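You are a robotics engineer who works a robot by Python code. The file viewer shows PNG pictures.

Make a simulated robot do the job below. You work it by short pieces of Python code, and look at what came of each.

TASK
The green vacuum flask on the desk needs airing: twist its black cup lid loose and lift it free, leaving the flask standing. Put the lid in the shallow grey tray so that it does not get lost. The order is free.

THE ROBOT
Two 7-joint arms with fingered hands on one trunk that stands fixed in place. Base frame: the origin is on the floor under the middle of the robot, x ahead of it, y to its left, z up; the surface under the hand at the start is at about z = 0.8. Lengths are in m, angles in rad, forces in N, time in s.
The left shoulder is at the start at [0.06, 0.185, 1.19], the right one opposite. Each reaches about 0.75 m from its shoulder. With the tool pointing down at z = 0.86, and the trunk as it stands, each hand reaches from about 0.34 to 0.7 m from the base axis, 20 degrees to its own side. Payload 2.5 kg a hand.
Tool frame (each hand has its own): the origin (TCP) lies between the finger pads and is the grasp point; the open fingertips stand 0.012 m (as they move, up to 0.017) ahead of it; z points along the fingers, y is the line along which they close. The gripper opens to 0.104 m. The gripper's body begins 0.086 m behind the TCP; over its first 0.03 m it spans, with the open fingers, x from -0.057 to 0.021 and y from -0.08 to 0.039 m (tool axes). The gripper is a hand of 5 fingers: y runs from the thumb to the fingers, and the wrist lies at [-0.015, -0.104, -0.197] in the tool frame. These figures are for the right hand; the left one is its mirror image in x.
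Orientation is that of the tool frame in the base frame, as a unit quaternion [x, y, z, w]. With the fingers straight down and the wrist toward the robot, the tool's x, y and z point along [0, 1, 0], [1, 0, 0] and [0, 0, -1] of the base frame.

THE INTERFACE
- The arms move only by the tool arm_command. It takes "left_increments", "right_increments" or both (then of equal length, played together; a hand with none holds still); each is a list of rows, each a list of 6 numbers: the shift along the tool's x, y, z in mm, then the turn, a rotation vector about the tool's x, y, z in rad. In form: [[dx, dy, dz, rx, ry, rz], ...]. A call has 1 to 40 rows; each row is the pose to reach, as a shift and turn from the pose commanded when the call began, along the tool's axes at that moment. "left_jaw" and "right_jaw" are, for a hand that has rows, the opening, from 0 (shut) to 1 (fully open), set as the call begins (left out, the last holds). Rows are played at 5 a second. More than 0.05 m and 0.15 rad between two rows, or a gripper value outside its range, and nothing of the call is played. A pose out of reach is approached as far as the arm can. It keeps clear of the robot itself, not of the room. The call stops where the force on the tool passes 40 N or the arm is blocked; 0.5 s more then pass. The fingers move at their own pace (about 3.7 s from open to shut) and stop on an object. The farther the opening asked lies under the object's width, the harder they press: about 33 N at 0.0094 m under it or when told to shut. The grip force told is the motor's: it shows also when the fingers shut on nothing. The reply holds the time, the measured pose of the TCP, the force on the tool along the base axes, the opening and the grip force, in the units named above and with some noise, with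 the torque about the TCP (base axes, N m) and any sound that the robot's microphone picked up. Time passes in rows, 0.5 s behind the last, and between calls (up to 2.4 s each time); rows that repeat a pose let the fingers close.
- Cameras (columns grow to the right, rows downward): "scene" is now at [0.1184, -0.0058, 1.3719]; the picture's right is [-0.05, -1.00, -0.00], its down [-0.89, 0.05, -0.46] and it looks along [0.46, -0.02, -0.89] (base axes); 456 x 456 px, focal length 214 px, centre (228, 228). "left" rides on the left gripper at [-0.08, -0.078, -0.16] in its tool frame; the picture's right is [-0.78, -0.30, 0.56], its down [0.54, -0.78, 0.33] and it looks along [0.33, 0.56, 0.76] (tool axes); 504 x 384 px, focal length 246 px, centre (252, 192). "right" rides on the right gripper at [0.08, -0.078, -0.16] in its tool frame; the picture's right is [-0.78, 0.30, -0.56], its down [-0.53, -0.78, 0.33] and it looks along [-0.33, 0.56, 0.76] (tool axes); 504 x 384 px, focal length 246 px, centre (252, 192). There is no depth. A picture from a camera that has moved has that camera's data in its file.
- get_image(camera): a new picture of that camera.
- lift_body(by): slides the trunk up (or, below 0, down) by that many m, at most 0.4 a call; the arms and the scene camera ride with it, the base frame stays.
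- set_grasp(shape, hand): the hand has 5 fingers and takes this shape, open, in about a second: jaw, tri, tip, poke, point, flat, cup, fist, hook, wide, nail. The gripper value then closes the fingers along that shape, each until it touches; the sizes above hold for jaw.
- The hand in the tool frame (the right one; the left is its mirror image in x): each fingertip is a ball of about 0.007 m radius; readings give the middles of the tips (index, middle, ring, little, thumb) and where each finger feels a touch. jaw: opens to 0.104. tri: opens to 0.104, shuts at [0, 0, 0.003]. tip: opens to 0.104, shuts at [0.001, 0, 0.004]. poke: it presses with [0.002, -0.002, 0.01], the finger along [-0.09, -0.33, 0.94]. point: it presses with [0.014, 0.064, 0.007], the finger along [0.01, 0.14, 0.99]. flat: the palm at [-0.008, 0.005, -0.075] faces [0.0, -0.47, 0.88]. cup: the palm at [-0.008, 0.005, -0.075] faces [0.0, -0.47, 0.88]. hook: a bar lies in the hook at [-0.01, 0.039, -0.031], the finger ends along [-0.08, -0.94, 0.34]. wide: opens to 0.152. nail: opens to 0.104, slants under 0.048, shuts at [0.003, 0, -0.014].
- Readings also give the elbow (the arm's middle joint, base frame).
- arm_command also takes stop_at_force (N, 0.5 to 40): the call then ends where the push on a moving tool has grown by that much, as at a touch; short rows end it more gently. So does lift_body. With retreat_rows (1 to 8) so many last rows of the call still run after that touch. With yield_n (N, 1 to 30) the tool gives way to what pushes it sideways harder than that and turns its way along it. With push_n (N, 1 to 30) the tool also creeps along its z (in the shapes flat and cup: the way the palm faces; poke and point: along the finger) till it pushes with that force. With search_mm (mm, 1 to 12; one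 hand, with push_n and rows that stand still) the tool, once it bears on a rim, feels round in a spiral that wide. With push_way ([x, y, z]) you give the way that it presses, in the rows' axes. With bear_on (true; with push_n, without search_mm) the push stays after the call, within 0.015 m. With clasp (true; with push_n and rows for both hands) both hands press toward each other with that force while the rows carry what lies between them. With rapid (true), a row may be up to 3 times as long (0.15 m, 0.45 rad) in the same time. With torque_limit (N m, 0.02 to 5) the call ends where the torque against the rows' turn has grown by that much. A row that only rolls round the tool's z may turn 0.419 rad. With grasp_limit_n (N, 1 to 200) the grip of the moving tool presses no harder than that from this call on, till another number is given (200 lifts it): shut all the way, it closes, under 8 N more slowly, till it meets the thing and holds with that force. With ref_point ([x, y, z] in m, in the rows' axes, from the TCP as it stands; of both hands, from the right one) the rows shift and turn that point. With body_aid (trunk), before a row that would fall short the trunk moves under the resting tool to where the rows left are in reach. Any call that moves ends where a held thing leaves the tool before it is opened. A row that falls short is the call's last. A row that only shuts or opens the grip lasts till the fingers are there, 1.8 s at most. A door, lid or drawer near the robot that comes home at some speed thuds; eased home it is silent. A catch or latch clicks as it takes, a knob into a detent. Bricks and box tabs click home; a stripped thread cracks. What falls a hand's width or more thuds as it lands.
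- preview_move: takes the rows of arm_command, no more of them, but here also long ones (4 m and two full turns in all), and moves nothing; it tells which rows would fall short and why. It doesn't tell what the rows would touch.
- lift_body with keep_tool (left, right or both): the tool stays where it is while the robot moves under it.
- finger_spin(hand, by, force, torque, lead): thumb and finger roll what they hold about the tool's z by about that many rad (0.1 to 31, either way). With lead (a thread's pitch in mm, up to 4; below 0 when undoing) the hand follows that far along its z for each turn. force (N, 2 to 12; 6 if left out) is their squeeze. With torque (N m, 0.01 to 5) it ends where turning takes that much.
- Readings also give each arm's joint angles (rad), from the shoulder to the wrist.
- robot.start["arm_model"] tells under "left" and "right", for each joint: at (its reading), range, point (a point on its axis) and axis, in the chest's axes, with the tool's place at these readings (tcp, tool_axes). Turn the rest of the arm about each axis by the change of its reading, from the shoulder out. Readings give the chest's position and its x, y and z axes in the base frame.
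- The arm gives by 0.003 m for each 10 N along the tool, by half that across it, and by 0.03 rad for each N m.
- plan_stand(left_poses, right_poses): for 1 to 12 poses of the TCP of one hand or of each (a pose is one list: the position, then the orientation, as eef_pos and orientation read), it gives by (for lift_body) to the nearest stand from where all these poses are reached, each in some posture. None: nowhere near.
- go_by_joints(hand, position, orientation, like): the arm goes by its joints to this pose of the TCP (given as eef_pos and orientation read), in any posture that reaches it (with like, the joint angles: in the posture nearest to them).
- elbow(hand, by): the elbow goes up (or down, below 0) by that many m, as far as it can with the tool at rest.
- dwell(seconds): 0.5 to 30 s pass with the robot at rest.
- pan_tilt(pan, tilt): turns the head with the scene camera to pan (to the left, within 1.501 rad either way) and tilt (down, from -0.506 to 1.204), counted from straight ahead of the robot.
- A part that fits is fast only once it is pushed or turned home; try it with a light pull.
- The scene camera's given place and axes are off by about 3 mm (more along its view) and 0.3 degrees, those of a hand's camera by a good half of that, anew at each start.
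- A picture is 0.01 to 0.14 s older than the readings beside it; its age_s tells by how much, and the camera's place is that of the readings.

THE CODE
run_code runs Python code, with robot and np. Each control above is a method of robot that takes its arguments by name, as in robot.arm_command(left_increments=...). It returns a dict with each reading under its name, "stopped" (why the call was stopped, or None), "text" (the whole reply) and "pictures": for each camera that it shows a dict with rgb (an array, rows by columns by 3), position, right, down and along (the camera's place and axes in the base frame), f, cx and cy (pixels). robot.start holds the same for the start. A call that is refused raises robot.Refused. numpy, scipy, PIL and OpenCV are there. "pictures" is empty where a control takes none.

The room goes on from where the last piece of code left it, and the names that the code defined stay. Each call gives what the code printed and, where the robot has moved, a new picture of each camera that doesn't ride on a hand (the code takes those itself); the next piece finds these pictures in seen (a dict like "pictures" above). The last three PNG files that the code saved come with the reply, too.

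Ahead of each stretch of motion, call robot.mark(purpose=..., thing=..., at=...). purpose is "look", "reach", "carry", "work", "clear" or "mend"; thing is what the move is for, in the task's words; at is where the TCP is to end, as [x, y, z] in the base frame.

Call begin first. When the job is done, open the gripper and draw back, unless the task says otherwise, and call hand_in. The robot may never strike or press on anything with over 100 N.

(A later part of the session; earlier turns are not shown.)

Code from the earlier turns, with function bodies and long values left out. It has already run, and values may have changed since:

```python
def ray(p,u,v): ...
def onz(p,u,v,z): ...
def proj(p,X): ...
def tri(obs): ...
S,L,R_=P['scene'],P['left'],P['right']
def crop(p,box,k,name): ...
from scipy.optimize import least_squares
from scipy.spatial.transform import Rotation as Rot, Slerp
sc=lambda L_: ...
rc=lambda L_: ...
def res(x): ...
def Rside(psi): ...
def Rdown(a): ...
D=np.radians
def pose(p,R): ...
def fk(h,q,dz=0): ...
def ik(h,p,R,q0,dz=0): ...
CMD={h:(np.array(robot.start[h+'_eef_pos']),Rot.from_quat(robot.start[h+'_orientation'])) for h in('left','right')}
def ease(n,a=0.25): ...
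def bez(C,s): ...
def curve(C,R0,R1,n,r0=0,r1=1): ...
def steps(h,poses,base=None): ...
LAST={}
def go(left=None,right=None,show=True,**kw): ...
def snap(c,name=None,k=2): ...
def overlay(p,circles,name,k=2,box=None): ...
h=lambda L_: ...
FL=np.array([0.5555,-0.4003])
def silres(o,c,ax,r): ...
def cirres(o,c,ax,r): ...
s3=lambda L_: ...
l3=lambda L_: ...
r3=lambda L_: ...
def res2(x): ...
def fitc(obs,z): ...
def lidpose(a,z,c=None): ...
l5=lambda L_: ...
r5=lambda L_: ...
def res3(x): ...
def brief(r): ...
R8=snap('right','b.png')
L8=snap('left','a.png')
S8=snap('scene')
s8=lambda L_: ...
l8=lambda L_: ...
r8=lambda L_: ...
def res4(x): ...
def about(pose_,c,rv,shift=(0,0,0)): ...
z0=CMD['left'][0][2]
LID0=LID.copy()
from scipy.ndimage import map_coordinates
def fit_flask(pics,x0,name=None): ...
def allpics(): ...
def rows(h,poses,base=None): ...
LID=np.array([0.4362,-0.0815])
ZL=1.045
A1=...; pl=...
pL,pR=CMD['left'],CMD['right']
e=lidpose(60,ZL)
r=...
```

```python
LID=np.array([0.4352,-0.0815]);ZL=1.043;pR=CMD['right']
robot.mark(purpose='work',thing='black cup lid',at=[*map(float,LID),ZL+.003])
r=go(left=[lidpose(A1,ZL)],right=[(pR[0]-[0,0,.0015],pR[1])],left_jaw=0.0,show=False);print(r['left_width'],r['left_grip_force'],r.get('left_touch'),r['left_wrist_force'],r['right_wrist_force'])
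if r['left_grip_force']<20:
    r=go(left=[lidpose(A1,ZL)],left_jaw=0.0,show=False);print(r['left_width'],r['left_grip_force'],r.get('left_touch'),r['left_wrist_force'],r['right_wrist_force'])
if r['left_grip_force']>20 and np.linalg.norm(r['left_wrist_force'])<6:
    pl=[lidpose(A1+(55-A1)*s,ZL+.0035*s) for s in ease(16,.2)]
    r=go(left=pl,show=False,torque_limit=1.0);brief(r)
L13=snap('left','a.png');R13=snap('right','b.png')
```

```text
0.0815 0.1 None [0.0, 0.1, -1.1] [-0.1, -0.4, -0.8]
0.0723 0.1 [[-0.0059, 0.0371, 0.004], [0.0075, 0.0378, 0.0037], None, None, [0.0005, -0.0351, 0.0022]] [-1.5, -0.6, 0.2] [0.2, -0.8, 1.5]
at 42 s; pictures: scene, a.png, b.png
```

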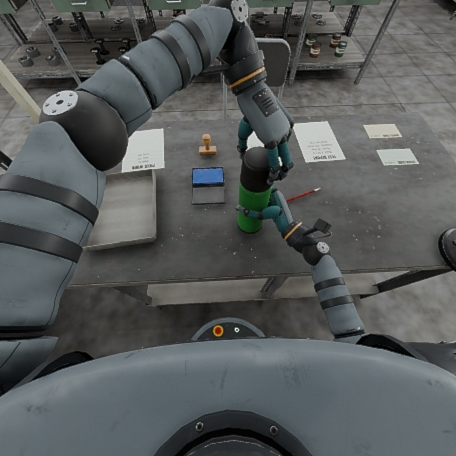

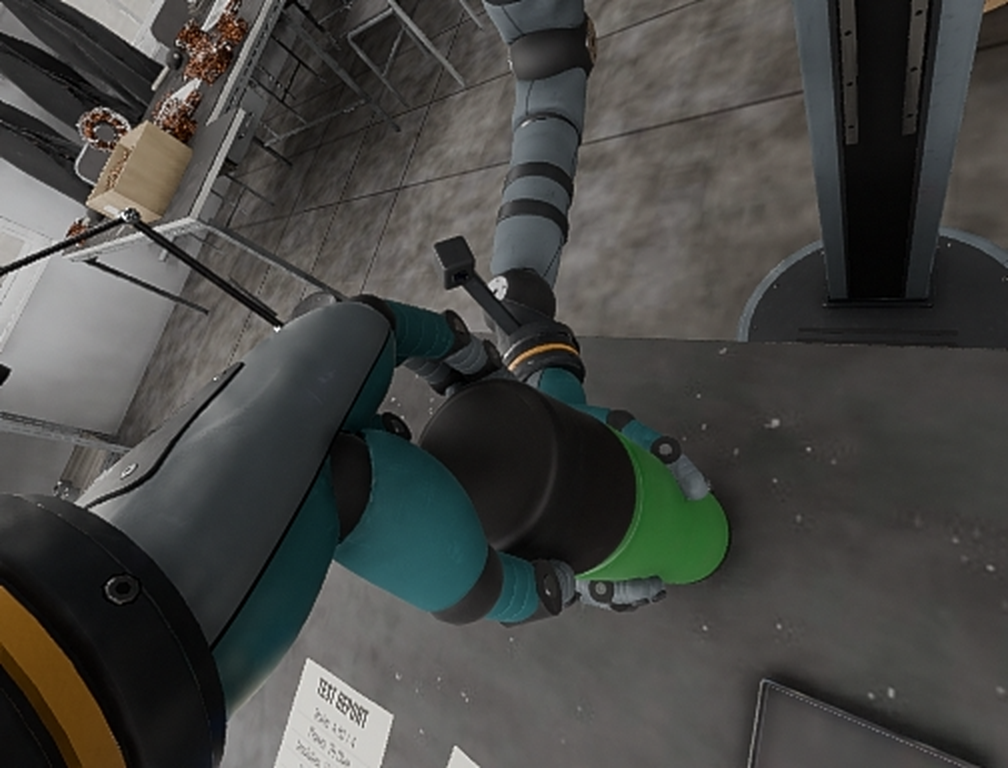

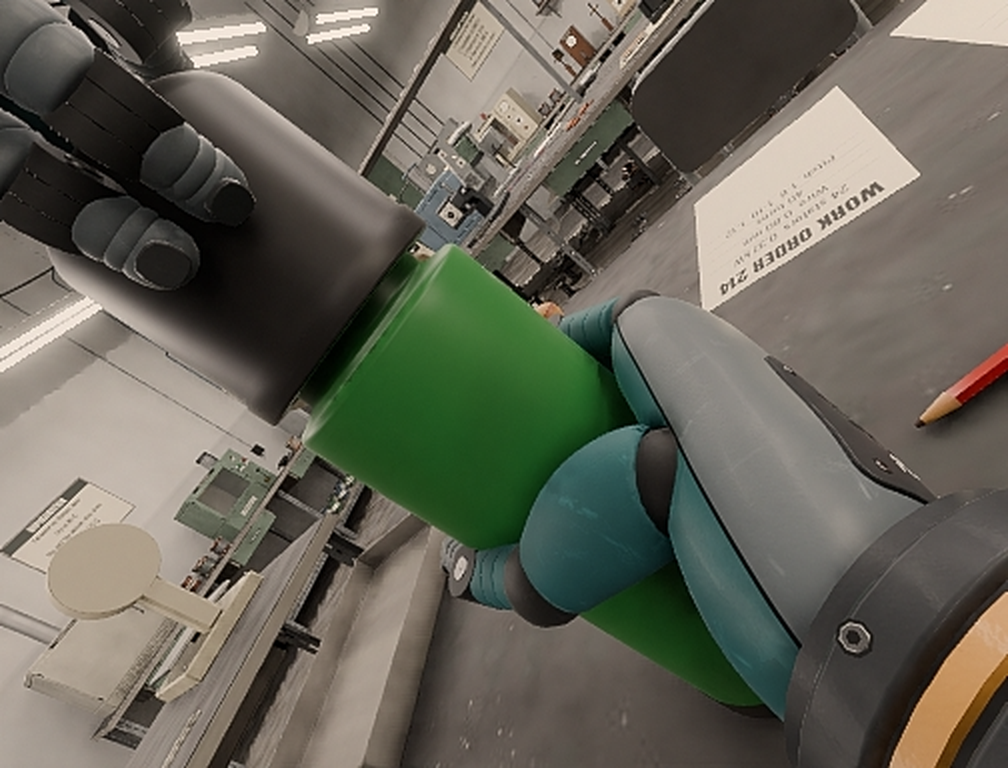

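```python
pl=[lidpose(A1,ZL)]*3+[lidpose(A1+(55-A1)*s,ZL+.004*s) for s in ease(16,.2)]
r=go(left=pl,left_jaw=0.0,show=False,torque_limit=1.0);brief(r);print(r['left_grip_force'])
L13=snap('left','a.png');R13=snap('right','b.png')
```

```text
stopped None
left_eef_pos [0.4368, -0.0819, 1.0478]
left_wrist_force [-3.0, -1.9, 0.9]
left_ft_torque [-0.08, 0.1, 0.0]
left_width 0.057
left_fingertips [[-0.0098, 0.0403, 0.004], [0.0095, 0.0406, 0.0041], [0.0263, -0.0052, -0.065], [0.0371, -0.0053, -0.0711], [-0.0011, -0.0385, 0.0039]]
left_touch [[-0.007, 0.036, 0.0048], [0.0089, 0.036, 0.0044], None, None, [0.0001, -0.035, 0.003]]
right_eef_pos [0.4411, -0.0543, 0.9264]
right_orientation [0.543, 0.444, 0.578, -0.417]
right_wrist_force [2.5, 1.5, 1.7]
right_ft_torque [-0.02, 0.04, 0.07]
right_width 0.0482
right_touch [[0.0088, 0.0378, -0.0239], [-0.0096, 0.0234, -0.0008], [-0.0263, 0.0281, -0.0082], [-0.0457, 0.0332, -0.0394], [0.0008, -0.0378, -0.0304]]
['time_s: 46.0', "left joints allow a turn about the tool's z of: [3.491, -0.175]"]
a 54.83383876801178
32.9
at 46 s; pictures: scene, a.png, b.png
```

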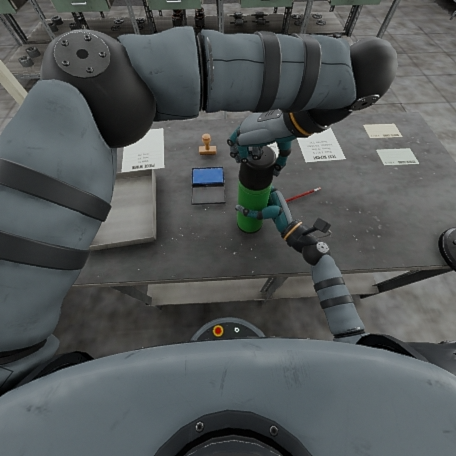

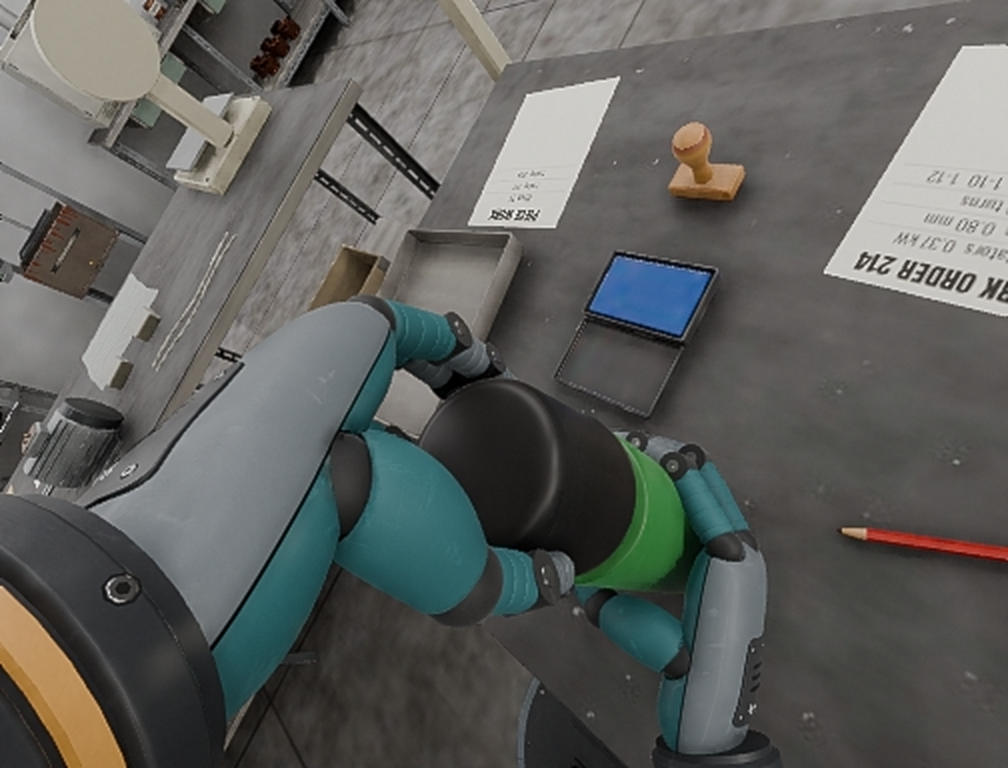

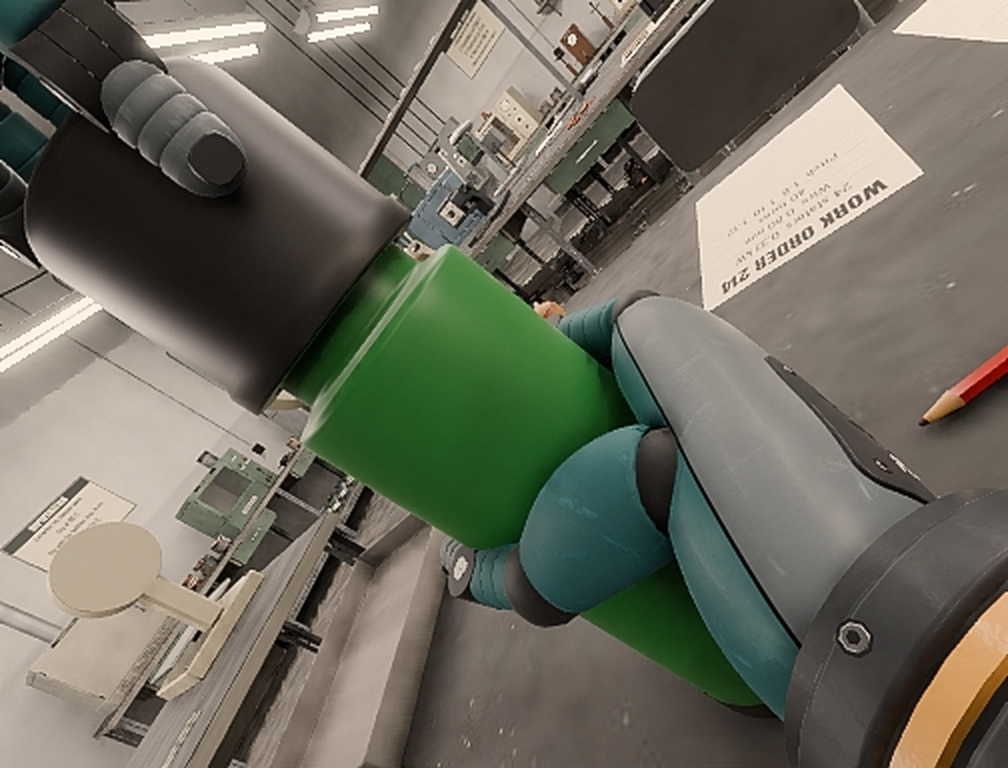

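```python
z0=CMD['left'][0][2];LID0=LID.copy();LID=LID+[-.0015,-.0005]
pl=[lidpose(55,z0+d,LID0+(LID-LID0)*min(1,(i+1)/2)) for i,d in enumerate([.001,.003,.005,.007,.010,.013,.017,.022,.03,.04,.05,.06,.07])]
pv=robot.preview_move(left_increments=rows('left',pl))['text'];print(pv.split('\n')[0])
robot.mark(purpose='work',thing='black cup lid',at=[float(v) for v in pl[-1][0]])
r=go(left=pl,show=False,stop_at_force=7);brief(r)
L14=snap('left','a.png');R14=snap('right','b.png')
```

```text
every row is in reach
stopped None
left_eef_pos [0.4347, -0.0824, 1.117]
left_wrist_force [0.9, 0.1, -0.5]
left_ft_torque [0.02, -0.01, 0.0]
left_width 0.0572
left_fingertips [[-0.0098, 0.0403, 0.004], [0.0095, 0.0406, 0.0041], [0.0263, -0.0052, -0.065], [0.0371, -0.0053, -0.0711], [-0.0003, -0.0391, 0.0034]]
left_touch [[-0.0068, 0.0365, 0.0033], [0.0089, 0.0374, 0.0045], None, None, [-0.0002, -0.0344, 0.0034]]
right_eef_pos [0.4415, -0.0561, 0.926]
right_orientation [0.543, 0.442, 0.581, -0.416]
right_wrist_force [0.0, 0.1, 0.0]
right_ft_torque [0.14, 0.03, 0.04]
right_width 0.0482
right_touch [[0.0099, 0.037, -0.0241], [-0.01, 0.0215, -0.0001], [-0.0266, 0.0283, -0.008], [-0.0456, 0.0339, -0.0394], [0.0006, -0.0368, -0.03]]
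['time_s: 50.0', "left joints allow a turn about the tool's z of: [3.316, 0.0]"]
a 54.83377273022971
at 50 s; pictures: scene, a.png, b.png
```

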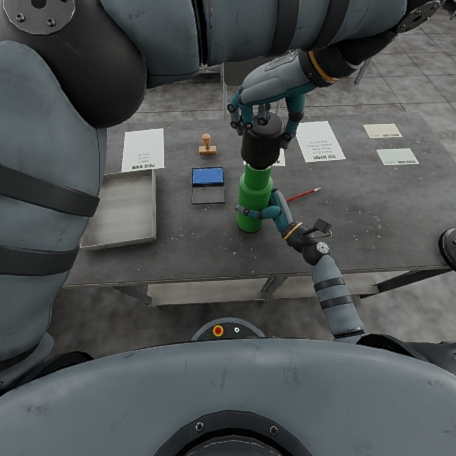

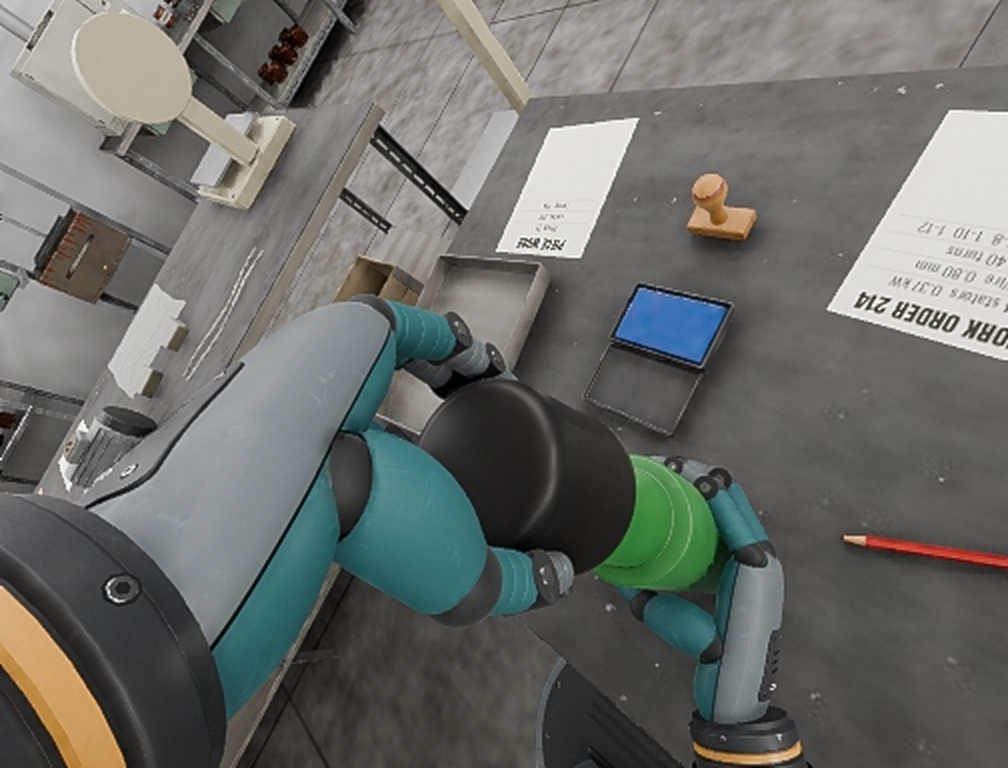

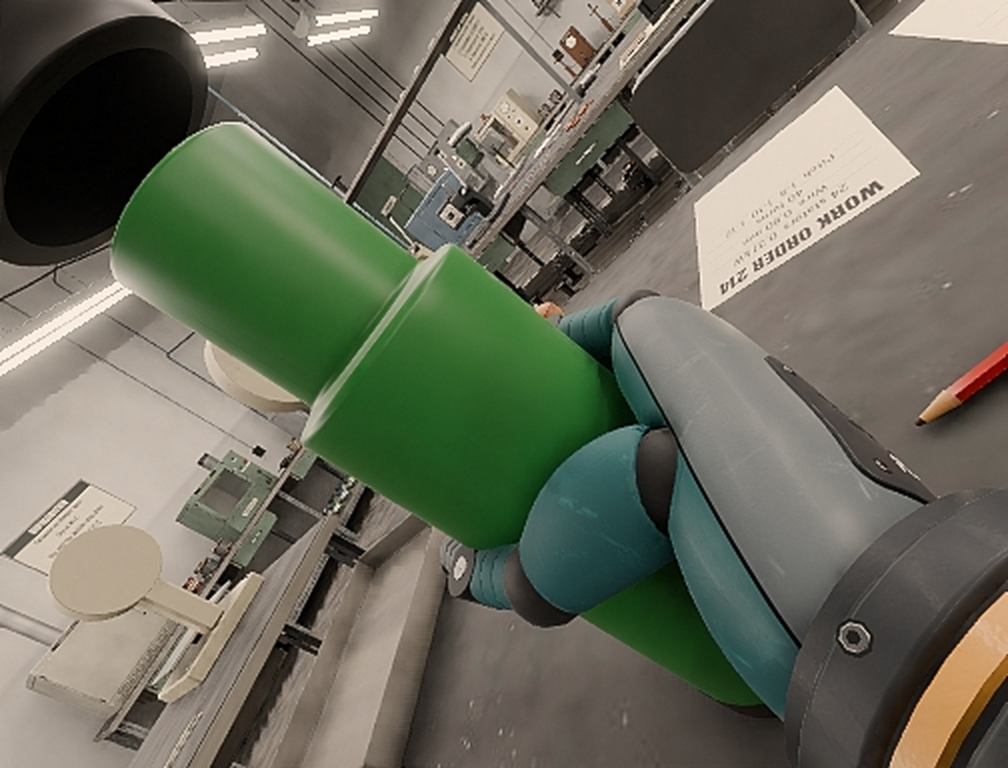

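```python
print(tri([(S,760/5-1.5,50+596/5-1.4),(L14,541/2+1,263/2+.5),(L,251+1,238+.5)]),tri([(S,460/5-1.5,50+630/5-1.4),(L14,441/2+1,256/2+.5)]))
TR=np.array([0.495,0.300])
p0,R0=CMD['left'];Rt=Rdown(D(0));p1=np.array([*TR,0.858])
pl=curve([p0,p0+[0.005,.10,.015],[*TR,1.10],[*TR,.96],p1],R0,Rt,20,0,.7)
pv=robot.preview_move(left_increments=rows('left',pl+[(p1-[0,0,.03],Rt)]))['text'];print(steps('left',pl),pv.split('\n')[0])
if 'every row is in reach' in pv:
    robot.mark(purpose='carry',thing='black cup lid',at=[*map(float,TR),0.84])
    r=go(left=pl,show=False);brief(r)
    L15=snap('left','a.png');R15=snap('right','b.png')
```

```text
(array([0.6417, 0.225 , 0.8253]), [array([0.8, 0.6]), array([-0.3, -0.2]), array([-0.8, -0.1])]) (array([0.6196, 0.4176, 0.8261]), [array([1.1, 1.2]), array([-0.9, -1.3])])
(np.float64(0.044219458306529444), 0.09142200843779864) every row is in reach
stopped None
left_eef_pos [0.4957, 0.3001, 0.8575]
left_wrist_force [0.3, -0.6, -0.3]
left_ft_torque [-0.01, 0.02, 0.01]
left_width 0.0564
left_fingertips [[-0.0098, 0.0403, 0.004], [0.0083, 0.0404, 0.0038], [0.0263, -0.0052, -0.065], [0.0371, -0.0053, -0.0711], [-0.0017, -0.039, 0.0038]]
left_touch [[-0.0085, 0.0363, 0.0038], [0.0089, 0.0367, 0.0038], None, None, [0.0005, -0.0349, 0.0024]]
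right_eef_pos [0.4404, -0.0536, 0.9259]
right_orientation [0.544, 0.445, 0.579, -0.414]
right_wrist_force [-0.4, -0.4, 1.4]
right_ft_torque [-0.02, -0.08, 0.03]
right_width 0.0483
right_touch [[0.0095, 0.0363, -0.0242], [-0.0103, 0.0225, -0.0006], [-0.027, 0.027, -0.0091], [-0.0458, 0.0329, -0.039], [0.0008, -0.037, -0.0306]]
['time_s: 55.1', "left joints allow a turn about the tool's z of: [0.175, -2.443]"]
a 0.08081140150254307
at 55 s; pictures: scene, a.png, b.png
```

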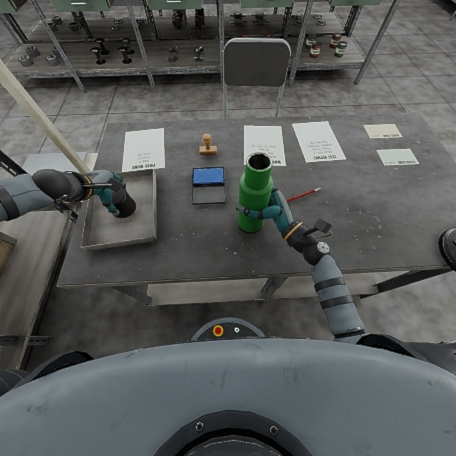

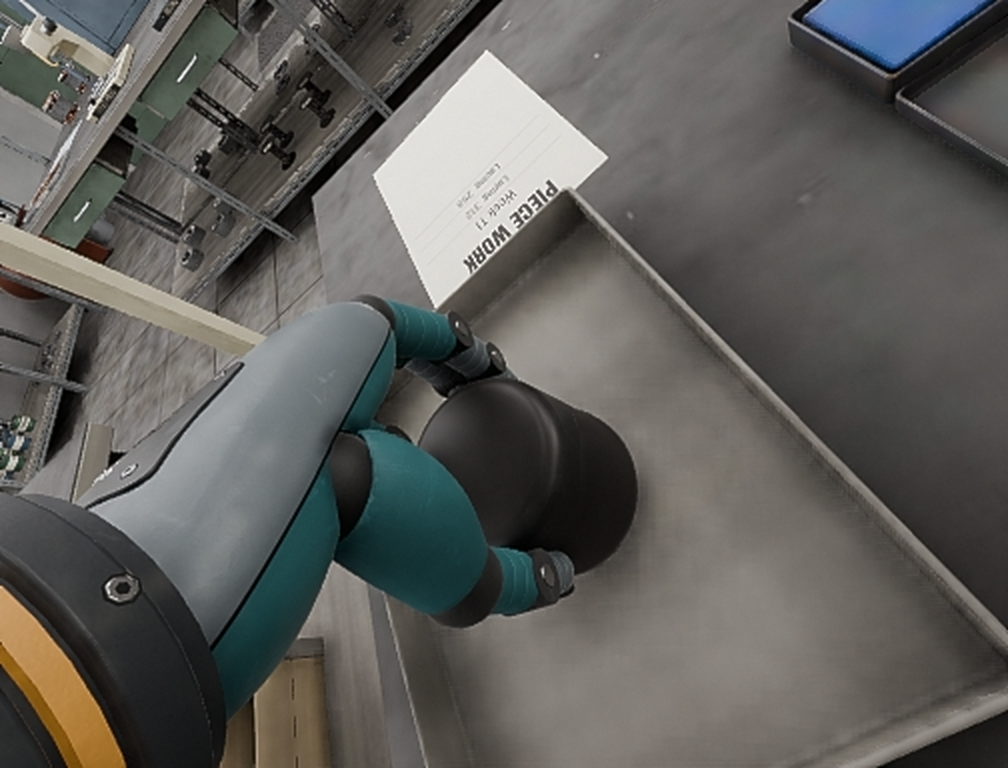

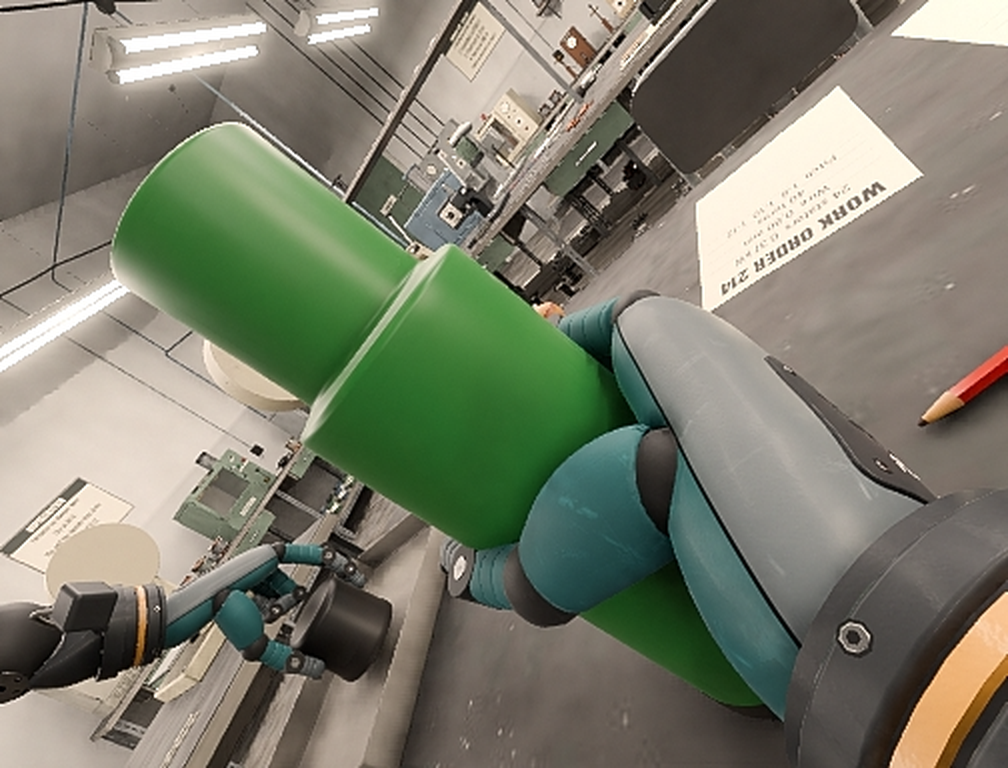

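```python
p0=CMD['left'][0]
r=go(left=[(p0-[0,0,d],Rt) for d in(.004,.008,.011,.013,.015,.017,.019,.021,.023,.025,.027,.029)],stop_at_force=3.5,show=False);brief(r)
if r['stopped'] and r['left_eef_pos'][2]<.848:
    p0=CMD['left'][0];CMD['left']=(p0,Rt);pe=np.array([0.45,0.30,1.00])
    robot.mark(purpose='clear',thing='black cup lid',at=[float(v) for v in pe])
    r=go(left=[(p0,Rt)],left_jaw=1.0,show=False);print(r['left_width'],r.get('left_touch'))
    if r['left_width']>.085 and not r.get('left_touch'):
        r=go(left=curve([p0,p0+[0,0,.07],p0+[0,0,.13],pe],Rt,Rt,9),show=False);brief(r)
L16=snap('left','a.png')
X=fit_flask(allpics(),[.435,-.081,.801,0,0])
```

```text
stopped stopped in row 6 (left hand): the force on the tool changed by as much as was asked; the commanded pose now lies on the row's line, as far along as the tool got
left_eef_pos [0.4977, 0.2988, 0.8455]
left_wrist_force [-0.4, -0.2, 0.4]
left_ft_torque [-0.03, 0.06, 0.0]
left_width 0.0564
left_fingertips [[-0.0098, 0.0403, 0.004], [0.0083, 0.0404, 0.0038], [0.0263, -0.0052, -0.065], [0.0371, -0.0053, -0.0711], [-0.0017, -0.039, 0.0038]]
left_touch [[-0.0084, 0.0371, 0.0033], [0.0079, 0.0367, 0.0044], None, None, [0.0001, -0.0349, 0.0031]]
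right_eef_pos [0.4401, -0.0539, 0.9262]
right_orientation [0.543, 0.445, 0.579, -0.416]
right_wrist_force [0.3, 0.0, -1.7]
right_ft_torque [0.11, -0.05, 0.01]
right_width 0.0483
right_touch [[0.0077, 0.0365, -0.0237], [-0.0094, 0.0217, -0.0009], [-0.0278, 0.0267, -0.0074], [-0.0458, 0.033, -0.0393], [-0.0007, -0.0372, -0.0319]]
['time_s: 56.9', "left joints allow a turn about the tool's z of: [0.175, -2.269]", "stopped in row 6 (left hand): the force on the tool changed by as much as was asked; the commanded pose now lies on the row's line, as far along as the tool got"]
a 0.0
0.0977 None
stopped None
left_eef_pos [0.4484, 0.3013, 1.0004]
left_wrist_force [0.0, 1.1, 0.0]
left_ft_torque [-0.01, 0.04, 0.01]
left_width 0.0977
left_fingertips [[-0.0074, 0.0548, 0.0043], [0.0098, 0.0595, 0.0051], [0.0254, -0.0067, -0.0557], [0.0364, -0.0076, -0.0619], [-0.0007, -0.06, 0.001]]
left_touch None
right_eef_pos [0.4402, -0.055, 0.9255]
right_orientation [0.542, 0.444, 0.579, -0.417]
right_wrist_force [0.0, 0.4, -2.5]
right_ft_torque [0.08, -0.03, 0.03]
right_width 0.0487
right_touch [[0.008, 0.0373, -0.0236], [-0.0106, 0.0224, -0.0012], [-0.0287, 0.0268, -0.0069], [-0.0465, 0.033, -0.0395], [0.0006, -0.037, -0.0311]]
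['time_s: 61.5', "left joints allow a turn about the tool's z of: [3.142, -2.618]"]
a -0.00022925235226148926
base,tilt [ 0.4347 -0.0806  0.801   0.0057  0.0035] n [29 26] med 7.929849290011504e-05 lid [ 0.4361 -0.0798]
at 62 s; pictures: scene, a.png
```

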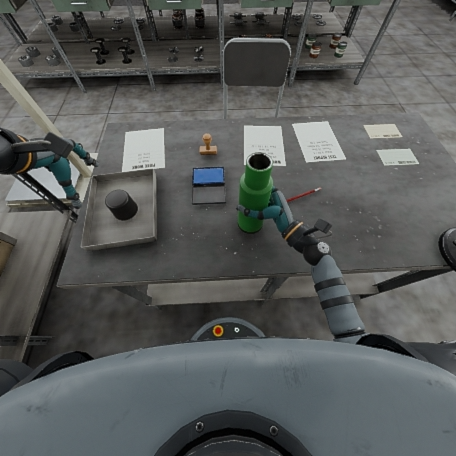

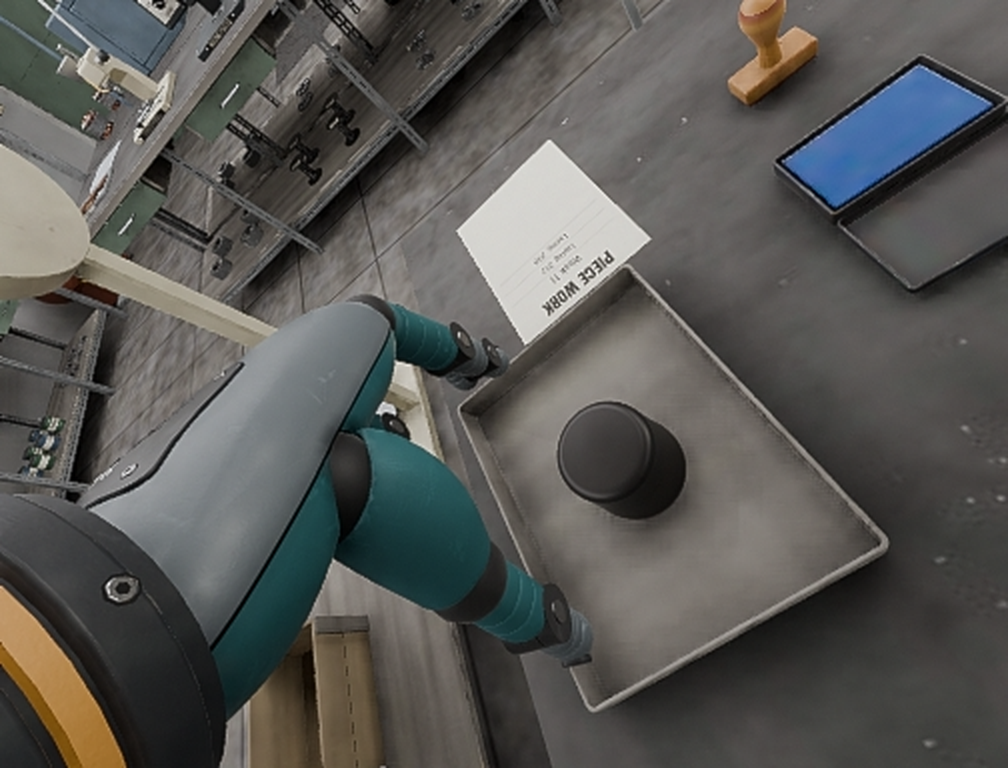

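```python
r=LAST['r'];CMD['right']=(np.array(r['right_eef_pos']),Rot.from_quat(r['right_orientation']))
p0,R0=CMD['right'];c0=np.array([*(X[:2]+.125*X[3:5]),p0[2]]);c1=np.array([*FL,p0[2]])
z=R0.apply([0,0,1]);print('heading',np.degrees(np.arctan2(z[1],z[0])))
for dpsi in(-70,-65,-60,-50):
    Q=Rot.from_rotvec([0,0,D(dpsi)])*Rot.from_rotvec([X[4],-X[3],0])
    cc=curve([c0,c0+[0,0,.045],c0+[0,-0.03,.05],c1+[-.03,0.03,.05],c1+[0,0,.045],c1+[0,0,.01]],Rot.identity(),Q,20,0.1,0.92)
    pr=[(c+q.apply(p0-c0),q*R0) for c,q in cc]
    pe,Re=pr[-1];zz=Re.apply([0,0,1]);zz[2]=0
    pv=robot.preview_move(right_increments=rows('right',pr+[(pe-[0,0,.015],Re),(pe-zz*.12,Re)]))['text'];print(dpsi,steps('right',pr),pv.split('\n')[0])
    if 'every row is in reach' in pv: break
if 'every row is in reach' in pv:
    robot.mark(purpose='carry',thing='green vacuum flask',at=[float(v) for v in pe-[0,0,.01]])
    r=go(right=pr)
    X2=fit_flask(allpics()[:2],[*FL,.81,0,0]);R17=snap('right','b.png')
```

```text
heading 75.08563638907799
-70 (np.float64(0.04204166159393478), 0.09932896030550967) every row is in reach
right err [-0.1745 -1.0072  1.1855] [-0.0065  0.0002 -0.0018]
time_s: 68.9
left_eef_pos: [0.4467, 0.2999, 0.9992]
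left_orientation: [0.707, 0.707, 0.002, -0.001]
left_wrist_force: [-0.4, -0.7, 0.0]
left_ft_torque: [0.0, -0.02, -0.01]
left_width: 0.0977
left_grip_force: 0.1
left_shape: tri
left_fingertips: [[-0.0074, 0.0548, 0.0043], [0.0098, 0.0595, 0.0051], [0.0254, -0.0067, -0.0557], [0.0364, -0.0076, -0.0619], [-0.0007, -0.06, 0.001]]
left_joint angles: [1.796, 1.412, -1.785, 2.046, 1.18, -1.054, 0.745]
left_elbow: [0.1195, 0.449, 1.1976]
right_eef_pos: [0.5806, -0.3972, 0.9368]
right_orientation: [0.697, 0.056, 0.715, -0.005]
right_wrist_force: [-0.2, 0.3, -3.1]
right_ft_torque: [0.01, -0.1, 0.01]
right_width: 0.0487
right_grip_force: 32.3
right_shape: jaw
right_fingertips: [[0.0057, 0.0314, 0.0032], [-0.0112, 0.0271, 0.0024], [-0.0266, 0.0276, -0.001], [-0.0419, 0.0361, -0.0124], [-0.0009, -0.0334, 0.002]]
right_touch: [[0.0078, 0.0373, -0.0232], [-0.011, 0.0233, -0.0011], [-0.0268, 0.0275, -0.0075], [-0.0461, 0.0327, -0.0388], [0.0002, -0.037, -0.0297]]
right_joint angles: [0.166, 0.419, -0.066, 1.333, 1.742, 0.539, 0.216]
right_elbow: [0.1191, -0.2927, 0.9508]
right joints allow a turn about the tool's z of: [0.698, -1.047]
trunk travel left (down, up): [-0.746, 0.104]
chest position: [0.0035, -0.0002, 1.1911]
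chest axes: [[1.0, 0.0, -0.0034], [0.0, 1.0, -0.0001], [0.0034, 0.0001, 1.0]]
head pan, tilt: [-0.054, 1.089]
base,tilt [ 0.5599 -0.4034  0.81   -0.0437  0.0207] n [32 30] med 0.00018095202749383865 lid [ 0.5494 -0.3984]
at 70 s; pictures: scene, b.png
```

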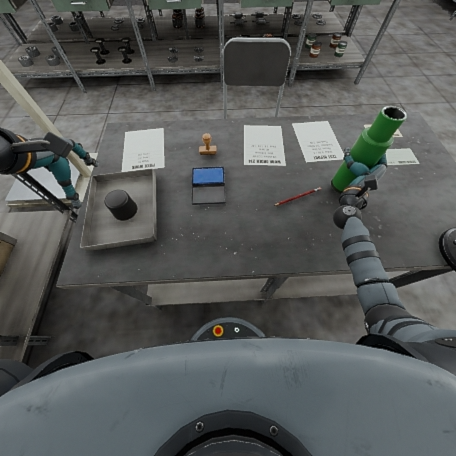

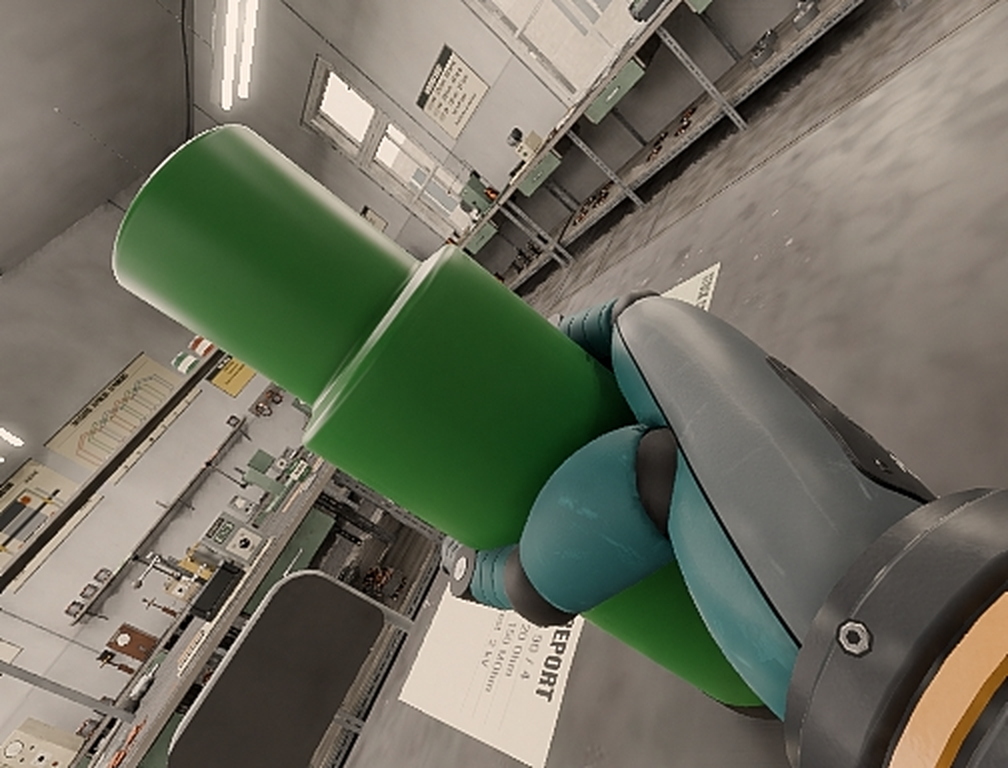

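```python
p0,Re=CMD['right']
r=go(right=[(p0-[0,0,d],Re) for d in(.003,.006,.008,.010,.0115,.013,.0145,.016,.0175)],stop_at_force=7,show=False);brief(r)
R18=snap('right','b.png');crop(snap('scene'),(315,95,425,215),8,'a.png')
```

```text
stopped stopped in row 9 (right hand): the force on the tool changed by as much as was asked; the commanded pose now lies on the row's line, as far along as the tool got
left_eef_pos [0.4466, 0.3002, 0.999]
left_wrist_force [-0.1, -0.3, -0.1]
left_ft_torque [0.01, 0.03, -0.03]
left_width 0.0977
left_fingertips [[-0.0074, 0.0548, 0.0043], [0.0098, 0.0595, 0.0051], [0.0254, -0.0067, -0.0557], [0.0364, -0.0076, -0.0619], [-0.0007, -0.06, 0.001]]
left_touch None
right_eef_pos [0.5796, -0.397, 0.9262]
right_orientation [0.697, 0.056, 0.715, -0.005]
right_wrist_force [0.4, 0.3, -1.1]
right_ft_torque [-0.02, -0.14, -0.02]
right_width 0.0482
right_touch [[0.009, 0.0379, -0.0241], [-0.01, 0.0225, -0.0011], [-0.0274, 0.0268, -0.0076], [-0.0456, 0.033, -0.0389], [0.001, -0.0365, -0.0312]]
['time_s: 74.0', "right joints allow a turn about the tool's z of: [0.698, -0.873]", "stopped in row 9 (right hand): the force on the tool changed by as much as was asked; the commanded pose now lies on the row's line, as far along as the tool got"]
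a -0.00017193857623444886
at 74 s; pictures: scene, b.png, a.png
```

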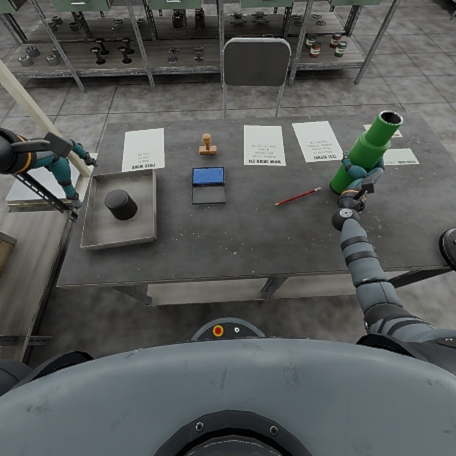

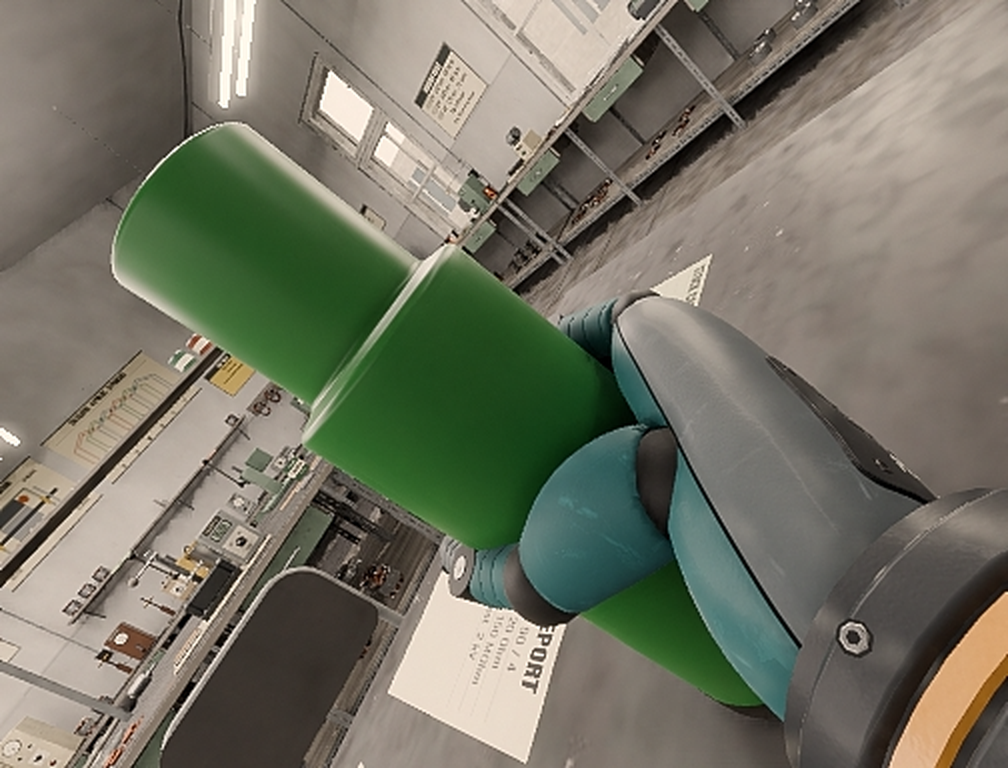

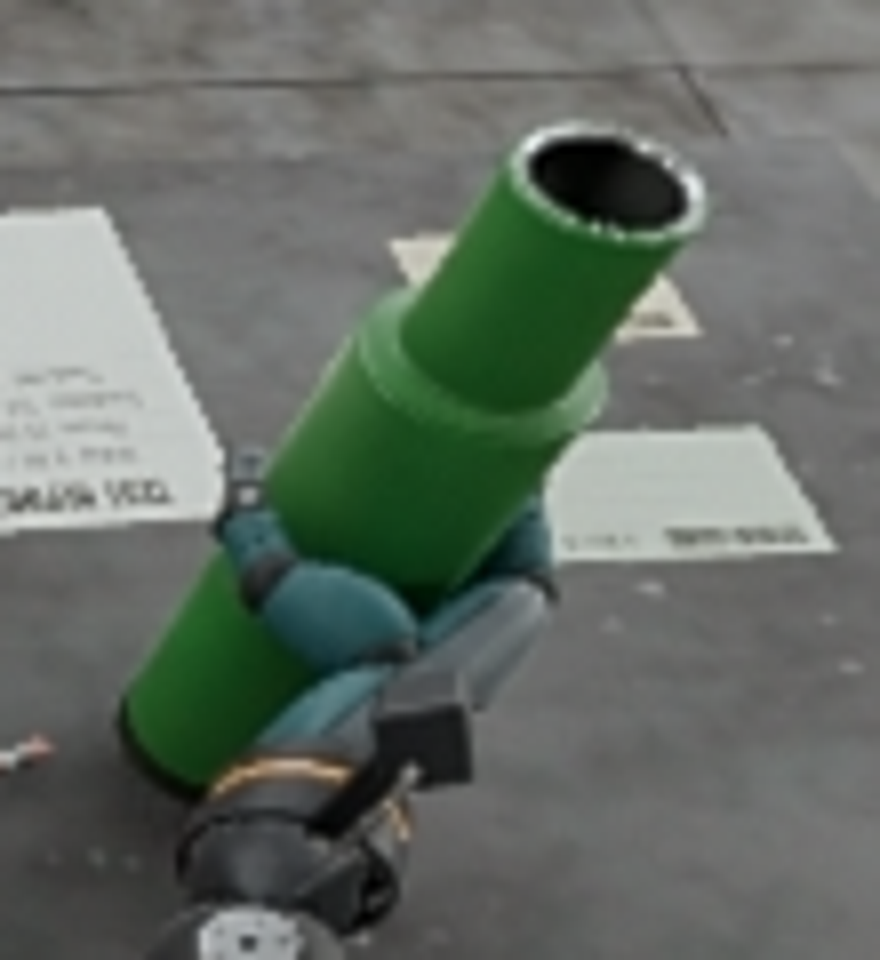

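```python
p0,Re=CMD['right'];zz=Re.apply([0,0,1]);zz[2]=0;zz/=np.linalg.norm(zz);pe=p0-zz*.15+[0,0,.025]
robot.mark(purpose='clear',thing='green vacuum flask',at=[float(v) for v in pe])
r=go(right=[(p0,Re)]*2,right_jaw=1.0,show=False);print(r['right_width'],r['right_fingertips'],r.get('right_touch'),r['right_wrist_force'])
pr=curve([p0,p0-zz*.06,p0-zz*.12,pe],Re,Re,11)
pv=robot.preview_move(right_increments=rows('right',pr))['text'];print(pv.split('\n')[0])
if r['right_width']>.1 and not r.get('right_touch') and 'every row is in reach' in pv:
    r=go(right=pr)
R19=snap('right','b.png');S19=snap('scene','a.png')
overlay(R19,[(FL,.038,.801),(FL,.038,.988)],'b.png',2)
```

```text
0.0968 [[0.0059, 0.0587, 0.0027], [-0.0117, 0.0589, 0.0032], [-0.0281, 0.0602, 0.0], [-0.0436, 0.0564, -0.0182], [0.0009, -0.0585, 0.0026]] [[0.0091, 0.0361, -0.0418], None, None, None, None] [0.3, -0.5, 0.4]
every row is in reach
at 77 s; pictures: scene, a.png, b.png
```

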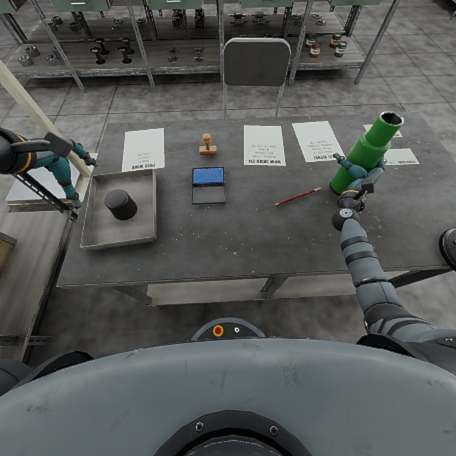

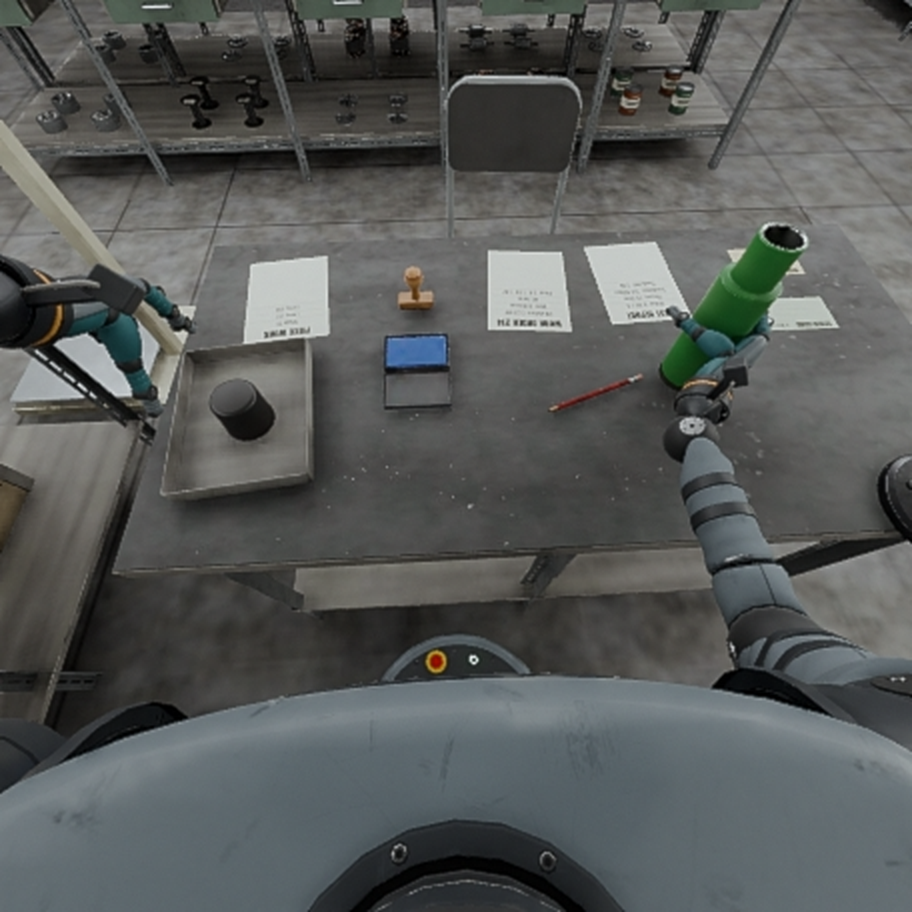

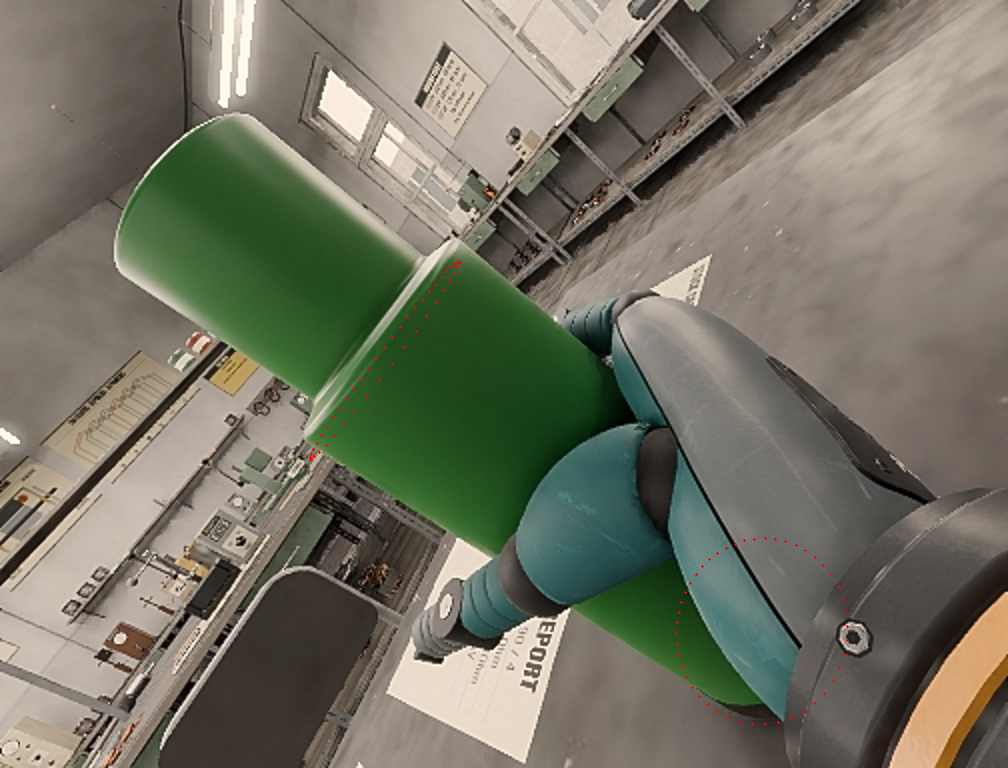

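```python
yy=Re.apply([0,1,0]);yy[2]=0
pr=curve([p0,p0-zz*.04+yy*.005,p0-zz*.11+yy*.002,pe+yy*.002],Re,Re,12)
robot.mark(purpose='clear',thing='green vacuum flask',at=[float(v) for v in pr[-1][0]])
r=go(right=pr,right_jaw=1.0,show=False);brief(r)
R20=snap('right');S20=snap('scene','a.png');snap('left','c.png')
overlay(R20,[(FL,.038,.801),(FL,.038,.991)],'b.png',2)
```

```text
stopped None
left_eef_pos [0.4466, 0.3001, 0.9993]
left_wrist_force [0.5, -0.6, 0.4]
left_ft_torque [0.01, -0.02, 0.01]
left_width 0.0977
left_fingertips [[-0.0074, 0.0548, 0.0043], [0.0098, 0.0595, 0.0051], [0.0254, -0.0067, -0.0557], [0.0364, -0.0076, -0.0619], [-0.0007, -0.06, 0.001]]
left_touch None
right_eef_pos [0.4308, -0.4125, 0.9513]
right_orientation [0.696, 0.056, 0.715, -0.005]
right_wrist_force [0.0, 0.0, 0.4]
right_ft_torque [0.02, -0.02, 0.01]
right_width 0.0985
right_touch None
['time_s: 79.8', "right joints allow a turn about the tool's z of: [0.698, -4.189]"]
a -0.00017193857623444886
at 80 s; pictures: scene, a.png, c.png, b.png
```

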